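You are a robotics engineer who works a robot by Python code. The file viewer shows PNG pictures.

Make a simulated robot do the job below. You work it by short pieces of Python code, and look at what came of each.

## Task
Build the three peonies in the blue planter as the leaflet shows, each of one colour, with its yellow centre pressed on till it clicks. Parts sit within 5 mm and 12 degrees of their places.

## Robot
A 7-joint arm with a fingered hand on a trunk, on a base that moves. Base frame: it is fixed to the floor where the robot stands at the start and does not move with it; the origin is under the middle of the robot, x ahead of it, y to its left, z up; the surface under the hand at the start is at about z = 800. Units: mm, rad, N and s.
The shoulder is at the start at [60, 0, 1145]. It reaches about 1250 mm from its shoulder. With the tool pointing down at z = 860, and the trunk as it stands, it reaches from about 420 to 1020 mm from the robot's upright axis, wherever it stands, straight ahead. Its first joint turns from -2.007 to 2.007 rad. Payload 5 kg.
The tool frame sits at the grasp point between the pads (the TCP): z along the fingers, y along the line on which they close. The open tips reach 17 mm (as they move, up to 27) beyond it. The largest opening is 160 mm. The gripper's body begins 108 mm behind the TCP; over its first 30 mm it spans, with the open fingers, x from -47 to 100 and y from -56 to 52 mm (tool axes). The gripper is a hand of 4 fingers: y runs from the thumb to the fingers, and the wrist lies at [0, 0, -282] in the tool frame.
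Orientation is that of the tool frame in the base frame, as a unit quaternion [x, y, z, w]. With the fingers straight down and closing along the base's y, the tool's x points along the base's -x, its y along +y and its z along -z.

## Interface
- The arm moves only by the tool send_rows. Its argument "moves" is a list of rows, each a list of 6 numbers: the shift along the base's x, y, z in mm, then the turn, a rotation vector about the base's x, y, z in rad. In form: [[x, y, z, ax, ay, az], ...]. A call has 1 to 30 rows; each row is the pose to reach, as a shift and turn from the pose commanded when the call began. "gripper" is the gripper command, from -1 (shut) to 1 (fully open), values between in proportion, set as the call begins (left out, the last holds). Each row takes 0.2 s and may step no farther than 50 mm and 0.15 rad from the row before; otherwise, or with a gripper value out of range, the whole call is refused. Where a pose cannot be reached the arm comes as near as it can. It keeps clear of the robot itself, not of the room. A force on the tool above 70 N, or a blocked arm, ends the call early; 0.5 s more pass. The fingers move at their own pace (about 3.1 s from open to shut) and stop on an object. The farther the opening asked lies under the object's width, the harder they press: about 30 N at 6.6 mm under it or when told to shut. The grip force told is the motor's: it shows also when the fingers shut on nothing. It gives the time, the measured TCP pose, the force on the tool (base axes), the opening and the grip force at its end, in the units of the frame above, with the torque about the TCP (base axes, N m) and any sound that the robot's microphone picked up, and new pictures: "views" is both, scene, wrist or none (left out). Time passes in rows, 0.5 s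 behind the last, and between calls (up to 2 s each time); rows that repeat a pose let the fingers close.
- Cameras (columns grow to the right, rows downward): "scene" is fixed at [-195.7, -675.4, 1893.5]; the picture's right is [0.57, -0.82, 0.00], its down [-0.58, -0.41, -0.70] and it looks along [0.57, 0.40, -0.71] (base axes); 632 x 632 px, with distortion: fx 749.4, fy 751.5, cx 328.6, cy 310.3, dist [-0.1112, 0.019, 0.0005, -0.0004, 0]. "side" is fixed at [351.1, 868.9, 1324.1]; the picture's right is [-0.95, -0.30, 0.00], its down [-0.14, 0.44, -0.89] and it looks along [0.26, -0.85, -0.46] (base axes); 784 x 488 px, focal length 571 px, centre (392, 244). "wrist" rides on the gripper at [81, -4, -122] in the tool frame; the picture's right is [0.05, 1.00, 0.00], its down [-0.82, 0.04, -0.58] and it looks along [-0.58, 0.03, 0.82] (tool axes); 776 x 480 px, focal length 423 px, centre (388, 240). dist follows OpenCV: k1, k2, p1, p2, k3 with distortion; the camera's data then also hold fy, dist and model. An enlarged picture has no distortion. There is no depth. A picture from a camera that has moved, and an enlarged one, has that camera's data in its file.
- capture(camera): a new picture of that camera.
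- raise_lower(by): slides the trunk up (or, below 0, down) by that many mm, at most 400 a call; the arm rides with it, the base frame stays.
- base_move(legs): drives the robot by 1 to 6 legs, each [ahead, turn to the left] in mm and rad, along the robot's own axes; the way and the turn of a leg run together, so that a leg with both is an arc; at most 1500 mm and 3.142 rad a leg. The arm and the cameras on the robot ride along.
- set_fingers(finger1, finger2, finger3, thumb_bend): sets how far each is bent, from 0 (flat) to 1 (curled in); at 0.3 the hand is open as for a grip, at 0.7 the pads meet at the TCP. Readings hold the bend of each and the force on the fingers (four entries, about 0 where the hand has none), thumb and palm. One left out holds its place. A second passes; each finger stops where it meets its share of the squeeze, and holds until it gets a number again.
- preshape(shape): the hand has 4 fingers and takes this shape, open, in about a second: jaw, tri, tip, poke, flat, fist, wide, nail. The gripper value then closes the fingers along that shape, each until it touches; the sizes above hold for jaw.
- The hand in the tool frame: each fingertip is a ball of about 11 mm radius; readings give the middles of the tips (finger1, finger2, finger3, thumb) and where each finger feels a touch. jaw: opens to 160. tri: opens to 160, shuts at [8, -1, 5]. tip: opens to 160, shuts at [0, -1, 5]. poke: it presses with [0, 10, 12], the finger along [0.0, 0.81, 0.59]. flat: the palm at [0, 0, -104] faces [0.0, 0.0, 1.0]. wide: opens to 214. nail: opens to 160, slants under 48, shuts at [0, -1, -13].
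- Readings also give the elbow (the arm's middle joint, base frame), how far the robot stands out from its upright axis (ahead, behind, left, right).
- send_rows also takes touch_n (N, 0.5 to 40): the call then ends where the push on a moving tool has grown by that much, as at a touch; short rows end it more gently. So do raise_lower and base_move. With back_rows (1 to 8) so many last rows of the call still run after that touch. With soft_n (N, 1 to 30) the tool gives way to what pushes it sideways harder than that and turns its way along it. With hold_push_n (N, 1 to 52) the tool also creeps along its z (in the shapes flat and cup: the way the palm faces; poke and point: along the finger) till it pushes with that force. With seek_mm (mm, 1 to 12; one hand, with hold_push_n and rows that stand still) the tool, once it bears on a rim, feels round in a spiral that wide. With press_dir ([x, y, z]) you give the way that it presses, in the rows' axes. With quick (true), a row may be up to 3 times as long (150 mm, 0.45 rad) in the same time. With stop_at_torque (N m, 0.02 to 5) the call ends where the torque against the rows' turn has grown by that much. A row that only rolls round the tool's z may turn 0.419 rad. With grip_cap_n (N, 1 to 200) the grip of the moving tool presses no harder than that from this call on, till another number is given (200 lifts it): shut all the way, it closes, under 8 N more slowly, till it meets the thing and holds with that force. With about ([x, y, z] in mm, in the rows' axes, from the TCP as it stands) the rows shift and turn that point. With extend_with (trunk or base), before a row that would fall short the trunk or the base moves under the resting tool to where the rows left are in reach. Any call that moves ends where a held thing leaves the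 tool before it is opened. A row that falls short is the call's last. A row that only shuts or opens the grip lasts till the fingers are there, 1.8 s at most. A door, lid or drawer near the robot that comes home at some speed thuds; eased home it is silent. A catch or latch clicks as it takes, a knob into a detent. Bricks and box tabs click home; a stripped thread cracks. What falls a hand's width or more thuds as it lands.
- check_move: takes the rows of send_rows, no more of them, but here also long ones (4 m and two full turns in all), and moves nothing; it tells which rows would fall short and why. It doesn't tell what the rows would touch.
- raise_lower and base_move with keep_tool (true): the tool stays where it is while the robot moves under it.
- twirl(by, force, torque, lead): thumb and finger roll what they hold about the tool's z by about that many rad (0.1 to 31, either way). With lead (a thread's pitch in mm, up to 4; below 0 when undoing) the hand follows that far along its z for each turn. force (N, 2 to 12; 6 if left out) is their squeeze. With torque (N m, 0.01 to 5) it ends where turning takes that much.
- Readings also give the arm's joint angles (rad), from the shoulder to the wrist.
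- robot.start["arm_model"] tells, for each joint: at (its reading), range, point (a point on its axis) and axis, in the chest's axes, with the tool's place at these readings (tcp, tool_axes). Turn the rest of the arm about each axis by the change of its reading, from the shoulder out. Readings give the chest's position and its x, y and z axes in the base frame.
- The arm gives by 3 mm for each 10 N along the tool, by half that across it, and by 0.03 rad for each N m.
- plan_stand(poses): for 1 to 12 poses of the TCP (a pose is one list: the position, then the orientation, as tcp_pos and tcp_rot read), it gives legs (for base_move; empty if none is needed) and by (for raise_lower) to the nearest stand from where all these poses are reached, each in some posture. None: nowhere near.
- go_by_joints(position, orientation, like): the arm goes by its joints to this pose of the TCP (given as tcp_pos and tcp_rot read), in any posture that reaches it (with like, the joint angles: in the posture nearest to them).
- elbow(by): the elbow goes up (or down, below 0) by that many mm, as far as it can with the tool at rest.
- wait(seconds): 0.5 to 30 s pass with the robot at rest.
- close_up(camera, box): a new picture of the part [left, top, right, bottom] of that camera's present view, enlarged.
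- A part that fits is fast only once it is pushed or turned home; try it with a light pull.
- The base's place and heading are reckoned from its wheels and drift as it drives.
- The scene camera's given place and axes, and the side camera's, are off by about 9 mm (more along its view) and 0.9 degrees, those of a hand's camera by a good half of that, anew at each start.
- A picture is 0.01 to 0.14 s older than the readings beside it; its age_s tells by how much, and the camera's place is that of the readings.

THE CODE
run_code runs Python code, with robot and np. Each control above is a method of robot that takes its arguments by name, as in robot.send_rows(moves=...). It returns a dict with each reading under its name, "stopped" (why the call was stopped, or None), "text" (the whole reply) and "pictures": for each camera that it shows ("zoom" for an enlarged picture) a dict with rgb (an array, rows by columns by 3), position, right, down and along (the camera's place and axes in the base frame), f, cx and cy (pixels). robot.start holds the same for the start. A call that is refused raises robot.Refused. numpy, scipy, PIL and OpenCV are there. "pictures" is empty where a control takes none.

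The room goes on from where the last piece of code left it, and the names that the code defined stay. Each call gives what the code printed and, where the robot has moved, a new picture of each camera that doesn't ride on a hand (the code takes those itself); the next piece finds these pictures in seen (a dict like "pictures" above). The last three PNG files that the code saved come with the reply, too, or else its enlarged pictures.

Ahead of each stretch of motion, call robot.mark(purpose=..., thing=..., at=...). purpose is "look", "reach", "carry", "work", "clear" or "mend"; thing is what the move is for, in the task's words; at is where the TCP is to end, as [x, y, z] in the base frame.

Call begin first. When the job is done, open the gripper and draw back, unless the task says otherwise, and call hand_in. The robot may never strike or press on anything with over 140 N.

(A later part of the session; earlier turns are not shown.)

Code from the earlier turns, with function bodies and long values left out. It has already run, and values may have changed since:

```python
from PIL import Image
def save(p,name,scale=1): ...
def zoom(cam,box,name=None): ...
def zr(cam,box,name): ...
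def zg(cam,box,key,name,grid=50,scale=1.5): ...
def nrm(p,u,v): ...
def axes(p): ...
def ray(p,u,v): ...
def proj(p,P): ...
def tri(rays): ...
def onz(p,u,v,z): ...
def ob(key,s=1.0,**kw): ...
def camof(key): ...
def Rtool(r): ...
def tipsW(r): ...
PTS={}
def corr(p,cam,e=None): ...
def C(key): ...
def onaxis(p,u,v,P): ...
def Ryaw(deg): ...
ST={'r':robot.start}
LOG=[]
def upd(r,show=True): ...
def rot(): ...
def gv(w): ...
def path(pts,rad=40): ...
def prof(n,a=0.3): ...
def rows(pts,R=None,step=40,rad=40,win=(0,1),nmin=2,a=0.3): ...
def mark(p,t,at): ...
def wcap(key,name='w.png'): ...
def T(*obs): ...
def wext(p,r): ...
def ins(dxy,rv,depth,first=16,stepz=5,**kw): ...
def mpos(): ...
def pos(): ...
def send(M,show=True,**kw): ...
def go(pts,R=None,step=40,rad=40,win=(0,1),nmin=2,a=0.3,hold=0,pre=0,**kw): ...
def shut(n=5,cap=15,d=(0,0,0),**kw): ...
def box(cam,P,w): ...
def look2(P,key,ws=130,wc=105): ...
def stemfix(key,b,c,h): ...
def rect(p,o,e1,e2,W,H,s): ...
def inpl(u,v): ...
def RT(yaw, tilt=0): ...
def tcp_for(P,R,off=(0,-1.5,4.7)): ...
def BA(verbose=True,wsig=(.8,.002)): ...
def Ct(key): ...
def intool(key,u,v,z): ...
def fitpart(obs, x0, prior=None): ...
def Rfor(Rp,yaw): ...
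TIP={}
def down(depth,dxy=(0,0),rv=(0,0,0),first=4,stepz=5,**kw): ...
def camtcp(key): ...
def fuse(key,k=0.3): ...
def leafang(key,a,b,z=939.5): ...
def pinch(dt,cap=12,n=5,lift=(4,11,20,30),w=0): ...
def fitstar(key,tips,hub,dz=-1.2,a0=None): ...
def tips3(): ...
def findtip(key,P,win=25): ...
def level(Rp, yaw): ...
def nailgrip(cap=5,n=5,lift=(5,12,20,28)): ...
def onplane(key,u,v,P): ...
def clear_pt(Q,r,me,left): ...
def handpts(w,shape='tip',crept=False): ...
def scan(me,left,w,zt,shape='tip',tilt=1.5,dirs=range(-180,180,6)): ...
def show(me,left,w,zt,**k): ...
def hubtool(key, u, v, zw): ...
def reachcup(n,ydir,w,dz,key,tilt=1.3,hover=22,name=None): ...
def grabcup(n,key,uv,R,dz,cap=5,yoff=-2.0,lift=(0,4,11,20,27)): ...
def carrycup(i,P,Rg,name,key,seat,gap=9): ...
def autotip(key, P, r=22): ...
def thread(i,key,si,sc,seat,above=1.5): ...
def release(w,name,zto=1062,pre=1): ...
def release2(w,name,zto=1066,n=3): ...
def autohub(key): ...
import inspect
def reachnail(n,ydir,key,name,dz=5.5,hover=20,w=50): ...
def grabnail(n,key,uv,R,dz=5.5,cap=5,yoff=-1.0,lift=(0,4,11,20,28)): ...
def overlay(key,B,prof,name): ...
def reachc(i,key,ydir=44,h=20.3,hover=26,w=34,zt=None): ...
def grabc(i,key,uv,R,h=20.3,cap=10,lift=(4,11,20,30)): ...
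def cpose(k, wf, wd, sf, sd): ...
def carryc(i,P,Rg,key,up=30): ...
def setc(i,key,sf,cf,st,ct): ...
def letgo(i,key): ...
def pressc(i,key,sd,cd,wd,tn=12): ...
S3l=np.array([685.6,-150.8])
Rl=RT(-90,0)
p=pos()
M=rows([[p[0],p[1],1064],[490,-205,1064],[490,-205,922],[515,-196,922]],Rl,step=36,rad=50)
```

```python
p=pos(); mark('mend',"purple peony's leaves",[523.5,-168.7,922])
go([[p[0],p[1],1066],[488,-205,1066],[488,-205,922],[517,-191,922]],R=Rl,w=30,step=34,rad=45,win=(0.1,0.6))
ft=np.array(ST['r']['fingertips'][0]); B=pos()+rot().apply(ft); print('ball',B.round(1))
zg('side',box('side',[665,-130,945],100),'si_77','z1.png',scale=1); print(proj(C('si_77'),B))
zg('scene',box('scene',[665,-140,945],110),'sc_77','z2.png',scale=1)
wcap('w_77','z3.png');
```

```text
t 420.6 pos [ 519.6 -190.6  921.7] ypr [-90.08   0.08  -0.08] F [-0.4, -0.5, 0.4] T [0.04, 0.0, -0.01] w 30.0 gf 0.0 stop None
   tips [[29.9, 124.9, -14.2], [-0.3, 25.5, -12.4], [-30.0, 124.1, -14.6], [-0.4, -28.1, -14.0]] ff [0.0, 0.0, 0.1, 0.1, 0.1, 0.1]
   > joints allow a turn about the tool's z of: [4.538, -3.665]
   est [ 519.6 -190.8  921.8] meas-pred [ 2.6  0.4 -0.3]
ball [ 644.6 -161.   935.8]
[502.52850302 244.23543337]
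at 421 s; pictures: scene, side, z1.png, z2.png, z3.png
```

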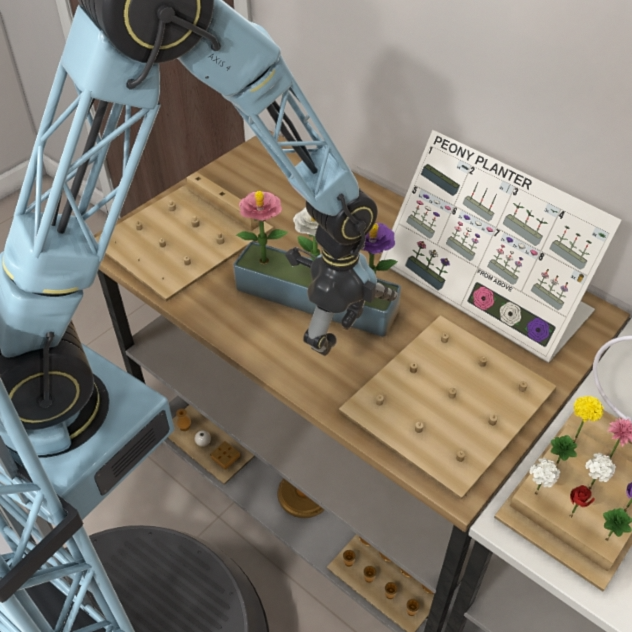

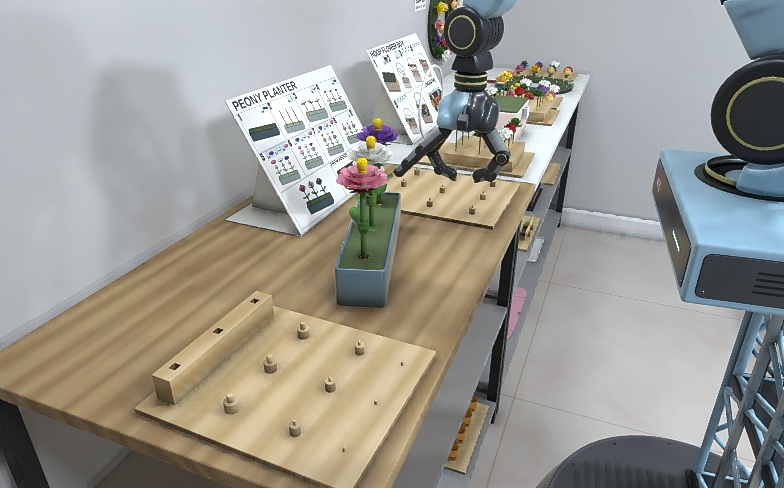

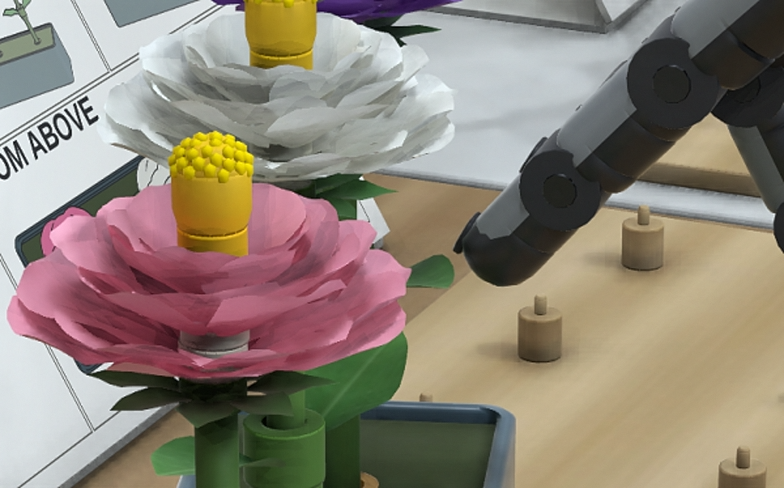

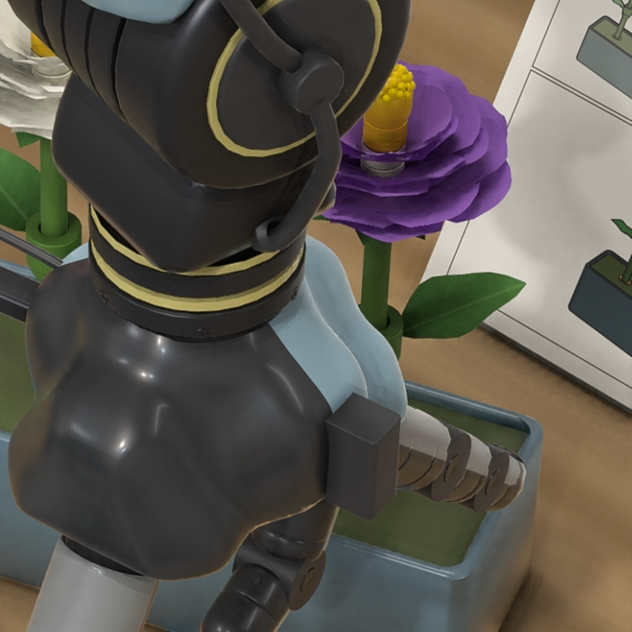

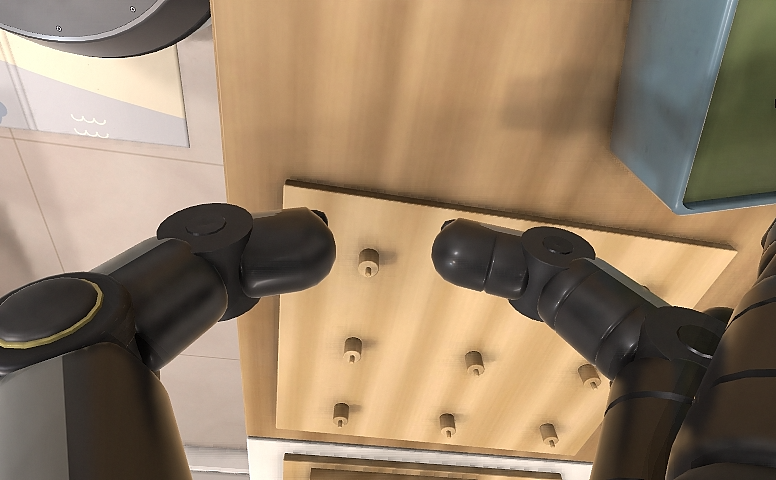

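```python
d=np.array([648.0,-139.2,935.8])-B
M=[(d*f).tolist() for f in (0.2,0.42,0.6,0.73,0.84,0.93,1.0)]
r=send(M,touch_n=2.5)
ft=np.array(ST['r']['fingertips'][0]); B=pos()+rot().apply(ft); print('ball',B.round(1))
zg('side',box('side',[665,-130,945],100),'si_78','z1.png',scale=1)
zg('scene',box('scene',[665,-140,945],110),'sc_78','z2.png',scale=1)
def far(key,uv):
    q=onz(C(key),*uv,939.5)[:2]-np.array([686.3,-150.9]); return np.degrees(np.arctan2(q[1],q[0])).round(1),np.linalg.norm(q).round(1)
print('before',far('sc_77',(526,283)))
```

```text
t 422.4 pos [ 520.8 -169.5  921.6] ypr [-90.     0.08  -0.08] F [0.0, -0.6, 0.1] T [0.03, -0.02, -0.02] w 30.0 gf 0.2 stop None
   tips [[29.9, 124.9, -14.2], [-0.3, 25.5, -12.4], [-30.0, 124.1, -14.6], [-0.4, -28.1, -14.0]] ff [0.0, 0.0, 0.0, 0.0, 0.1, 0.1]
   > joints allow a turn about the tool's z of: [4.363, -3.665]
   est [ 522.3 -169.1  921.7] meas-pred [-2.2 -0.6 -0.2]
ball [ 647.2 -139.2  935.7]
before (np.float64(-40.9), np.float64(50.9))
at 422 s; pictures: scene, side, z1.png, z2.png
```

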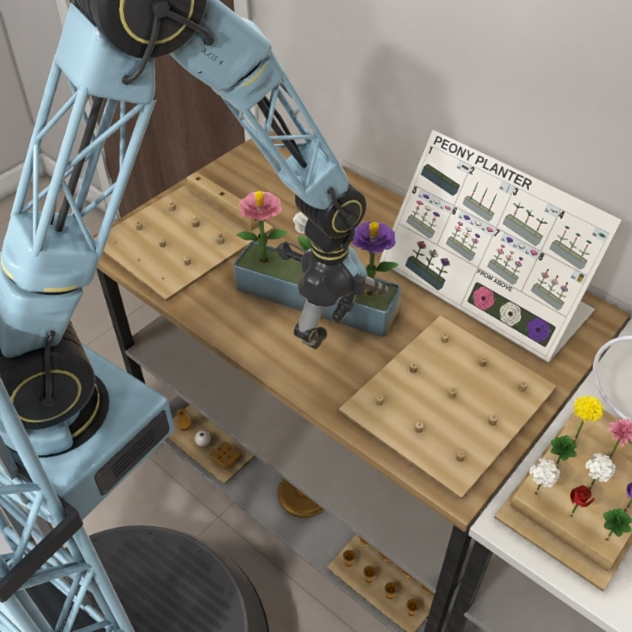

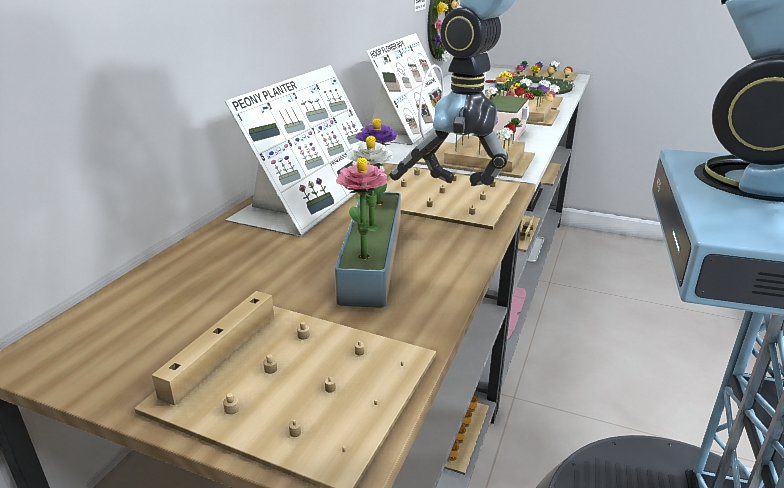

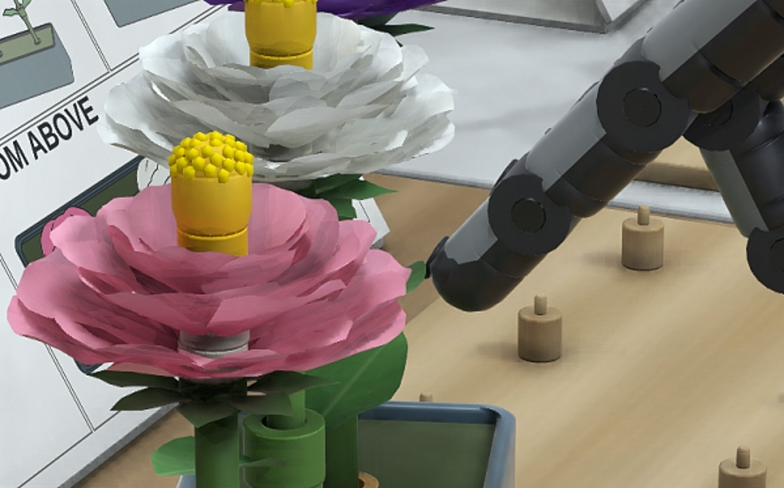

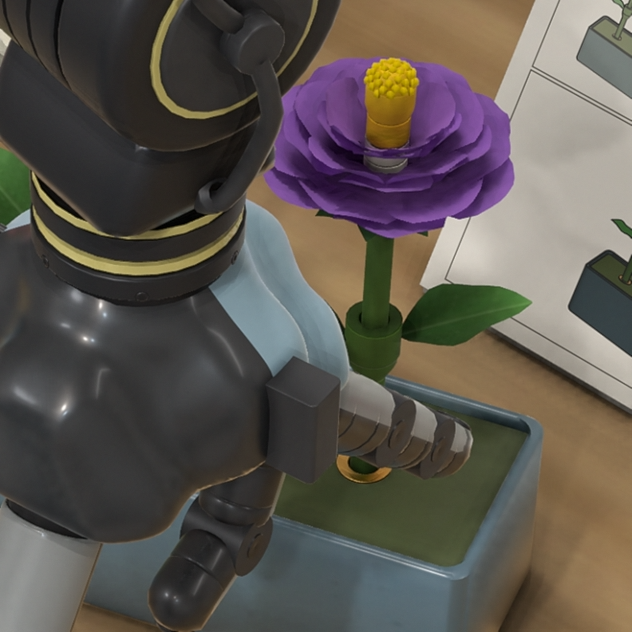

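```python
print('after',far('sc_78',(532,302)))
for i in (1,2,3):
    look2(TIP[i]+[0,0,10],'79_%d'%i,ws=56,wc=40)
    Image.open('z1.png').save('s%d.png'%i); Image.open('z2.png').save('c%d.png'%i)
im=Image.new('RGB',(784+632,632))
im.paste(Image.open('s3.png'),(0,0)); im.paste(Image.open('c3.png'),(784,0)); im.save('z3.png')
print([ (proj(C('si_79_3'),[684.3,-150.8,z]).round(1),proj(C('sc_79_3'),[684.3,-150.8,z]).round(1)) for z in (1035,)])
```

```text
after (np.float64(-51.4), np.float64(50.9))
[(array([393.4, 227.8]), array([326.1, 299.3]))]
at 422 s; pictures: s3.png, c3.png, z3.png
```

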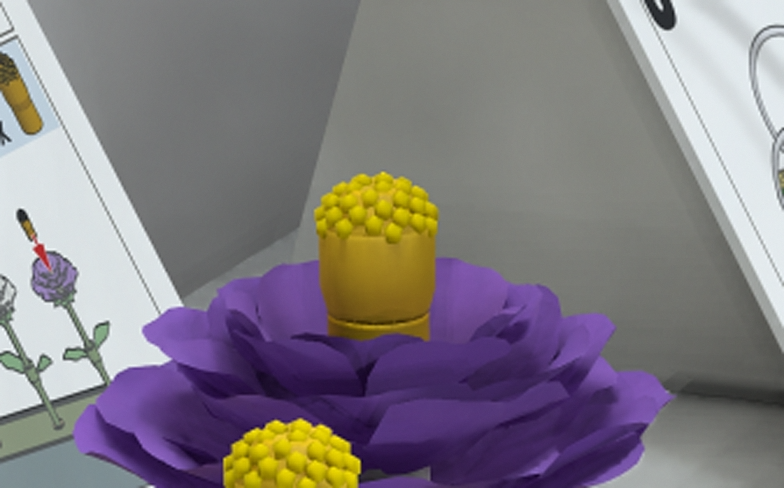

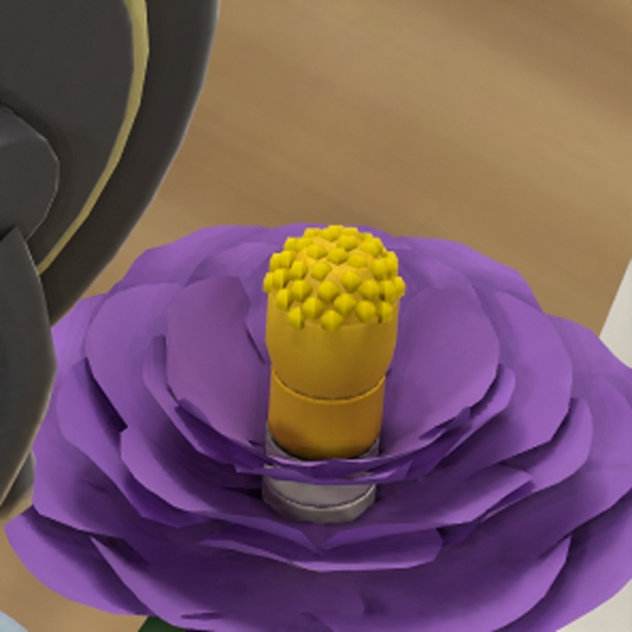

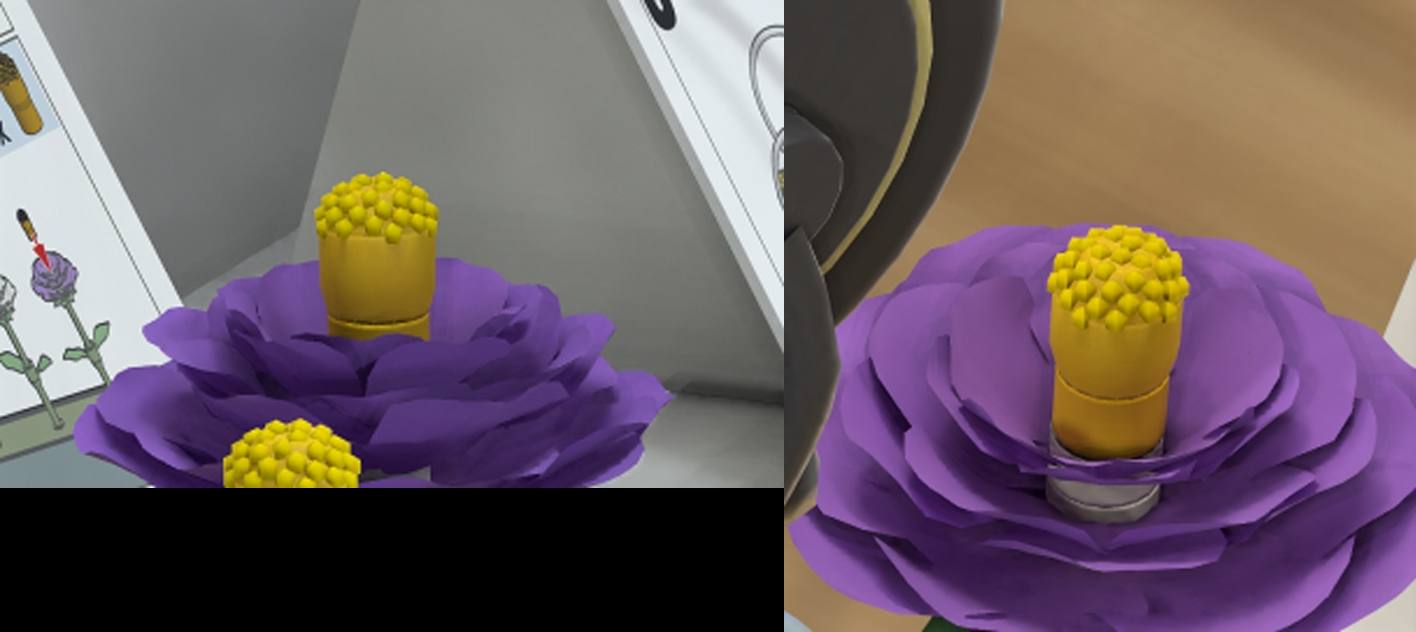

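```python
p=pos(); mark('clear',"purple peony's leaves",[470,-230,1120])
go([[p[0]-45,p[1]-25,p[2]],[470,-230,1120]],w=160,step=36,rad=30)
zg('scene',box('scene',[660,-38,950],200),'sc_80','z1.png',scale=1.4)
zg('side',box('side',[650,20,960],230),'si_80','z2.png',scale=1.2)
wcap('w_80','z3.png');
```

```text
t 424.8 pos [ 468.3 -230.4 1118.7] ypr [-90.   0.  -0.] F [0.5, -0.9, 0.8] T [-0.01, -0.02, 0.0] w 160.0 gf 0.1 stop None
   tips [[29.9, 124.9, -14.2], [-0.5, 91.0, 7.4], [-30.0, 124.1, -14.6], [-0.4, -91.8, 4.5]] ff [0.0, 0.1, 0.0, 0.0, 0.0, 0.0]
   > joints allow a turn about the tool's z of: [3.491, -2.443]
   est [ 469.  -230.2 1119.2] meas-pred [-1.7 -0.4 -1.3]
at 425 s; pictures: scene, side, z1.png, z2.png, z3.png
```

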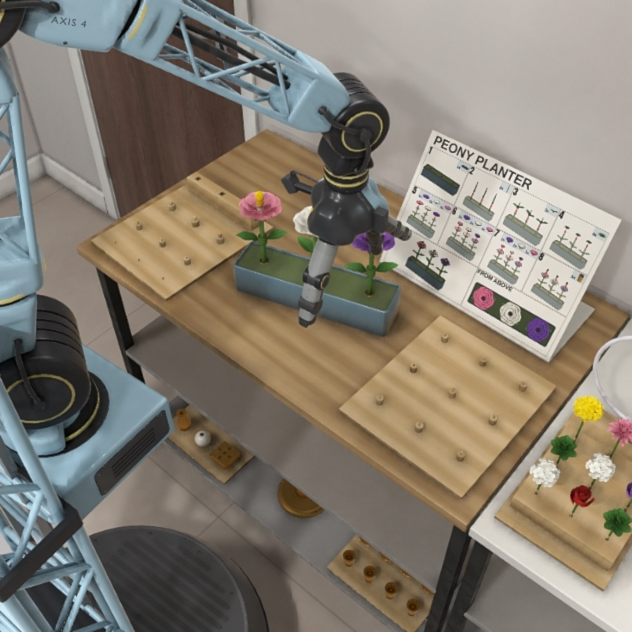

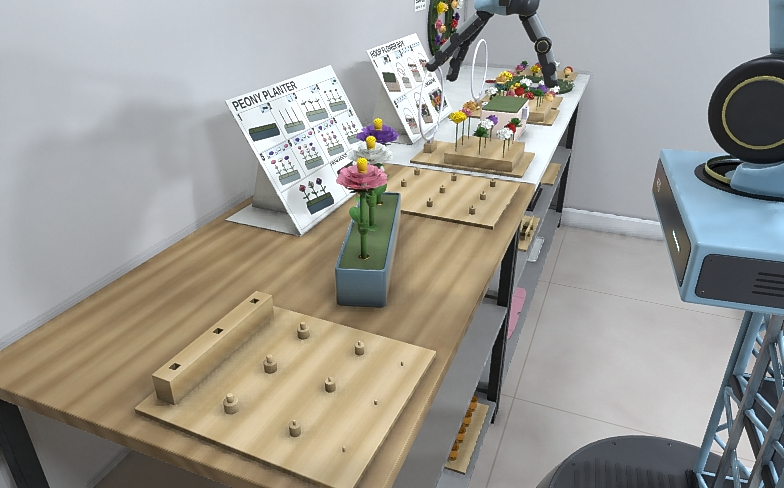

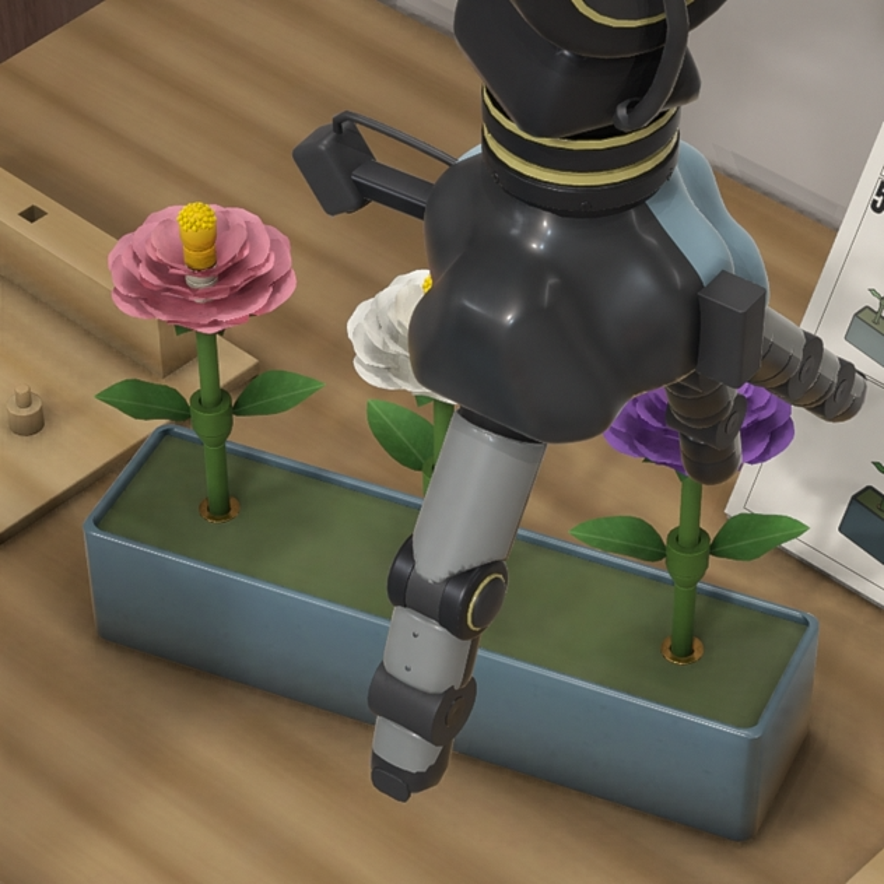

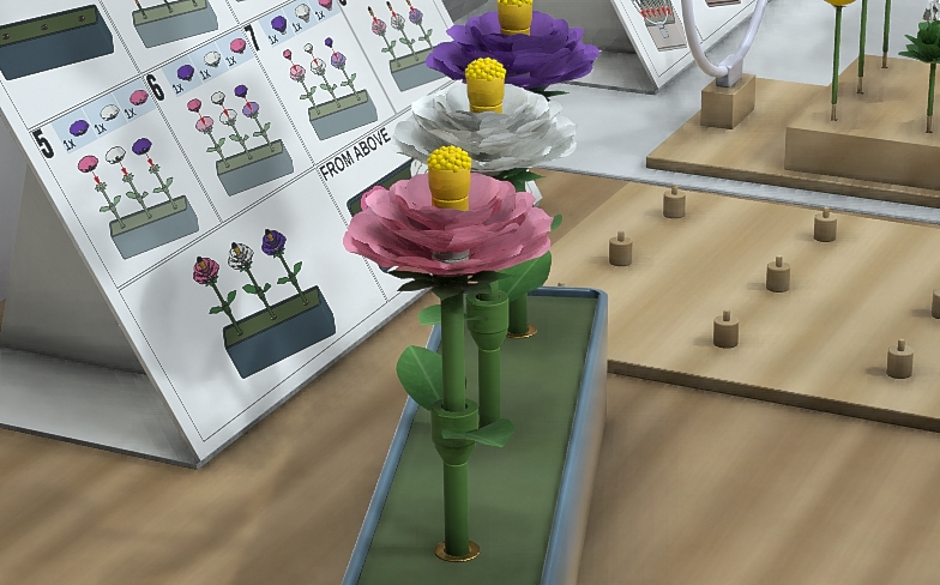

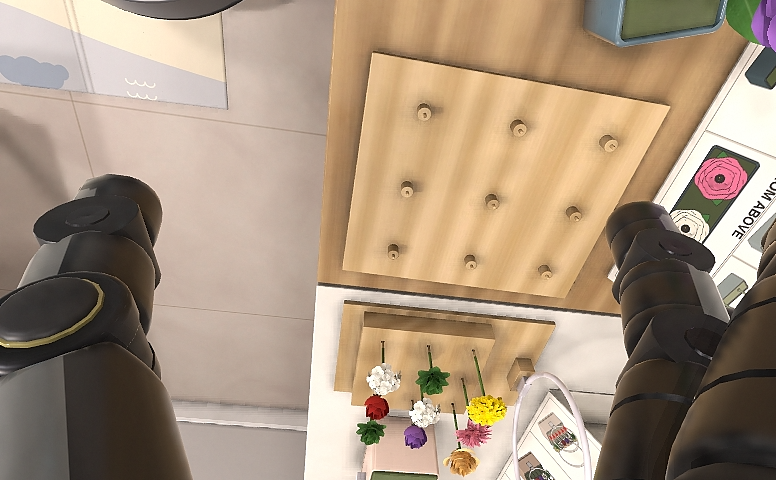

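```python
s=1.4
print('stem3',leafang('sc_80',(570/s,532/s),(810/s,527/s)))
print('stem1',leafang('sc_80',(95/s,396/s),(325/s,385/s)))
zg('side',box('side',[660,-38,1030],110),'si_81','z1.png',scale=1)
for i,k in ((1,'H1'),(2,'H2'),(3,'H3')):
    print(i,proj(C('si_81'),[PTS[k][0],PTS[k][1],1035]).round(1), 'px/mm',(C('si_81')['f']/np.linalg.norm(C('si_81')['position']-TIP[i])).round(2))
print([l['text'].split('heard:')[1].split('\n')[0] for l in LOG if 'heard:' in l['text']])
a=robot.start['pictures']['scene']['rgb']; b=seen['scene']['rgb']
Image.fromarray(np.hstack([a,b])).save('z2.png')
```

```text
stem3 (np.float64(-52.8), np.float64(103.0), array([ 685.9, -149.8,  939.5]))
stem1 (np.float64(-50.3), np.float64(102.6), array([638. ,  74.5, 939.5]))
1 [328. 382.] px/mm 4.53
2 [391.3 224.7] px/mm 4.05
3 [442.8  96.8] px/mm 3.65
[' thud', ' snap', ' snap', ' snap']
at 425 s; pictures: z1.png, z2.png
```

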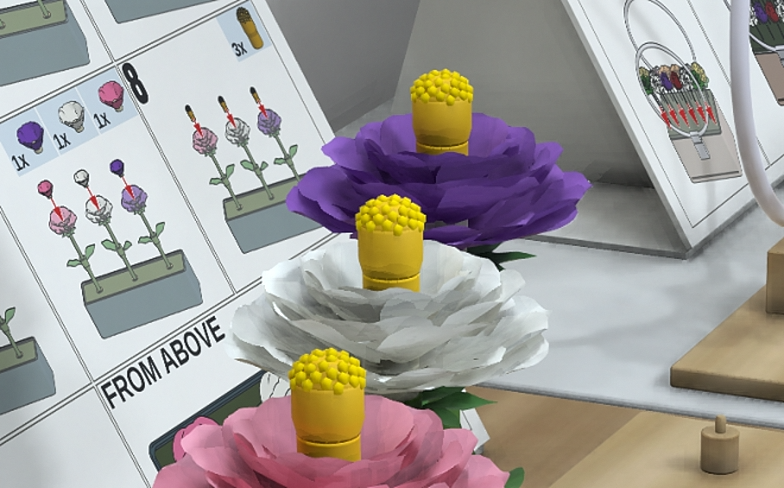

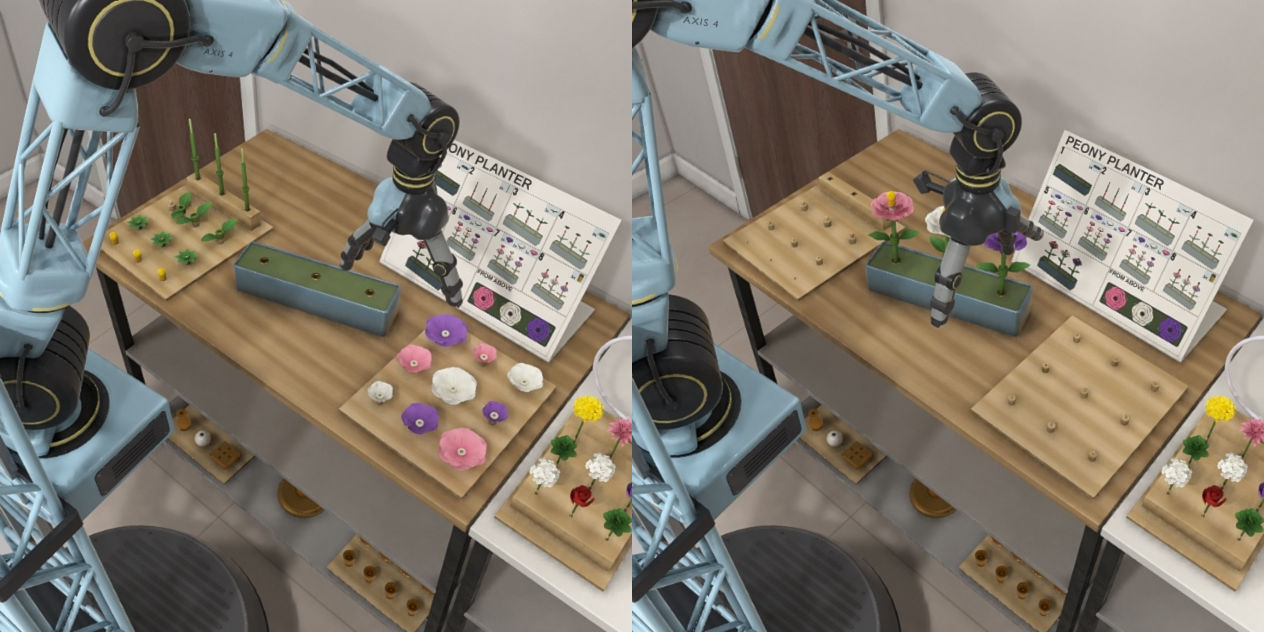

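Request:
hand_in()

```text
Handed in.
```

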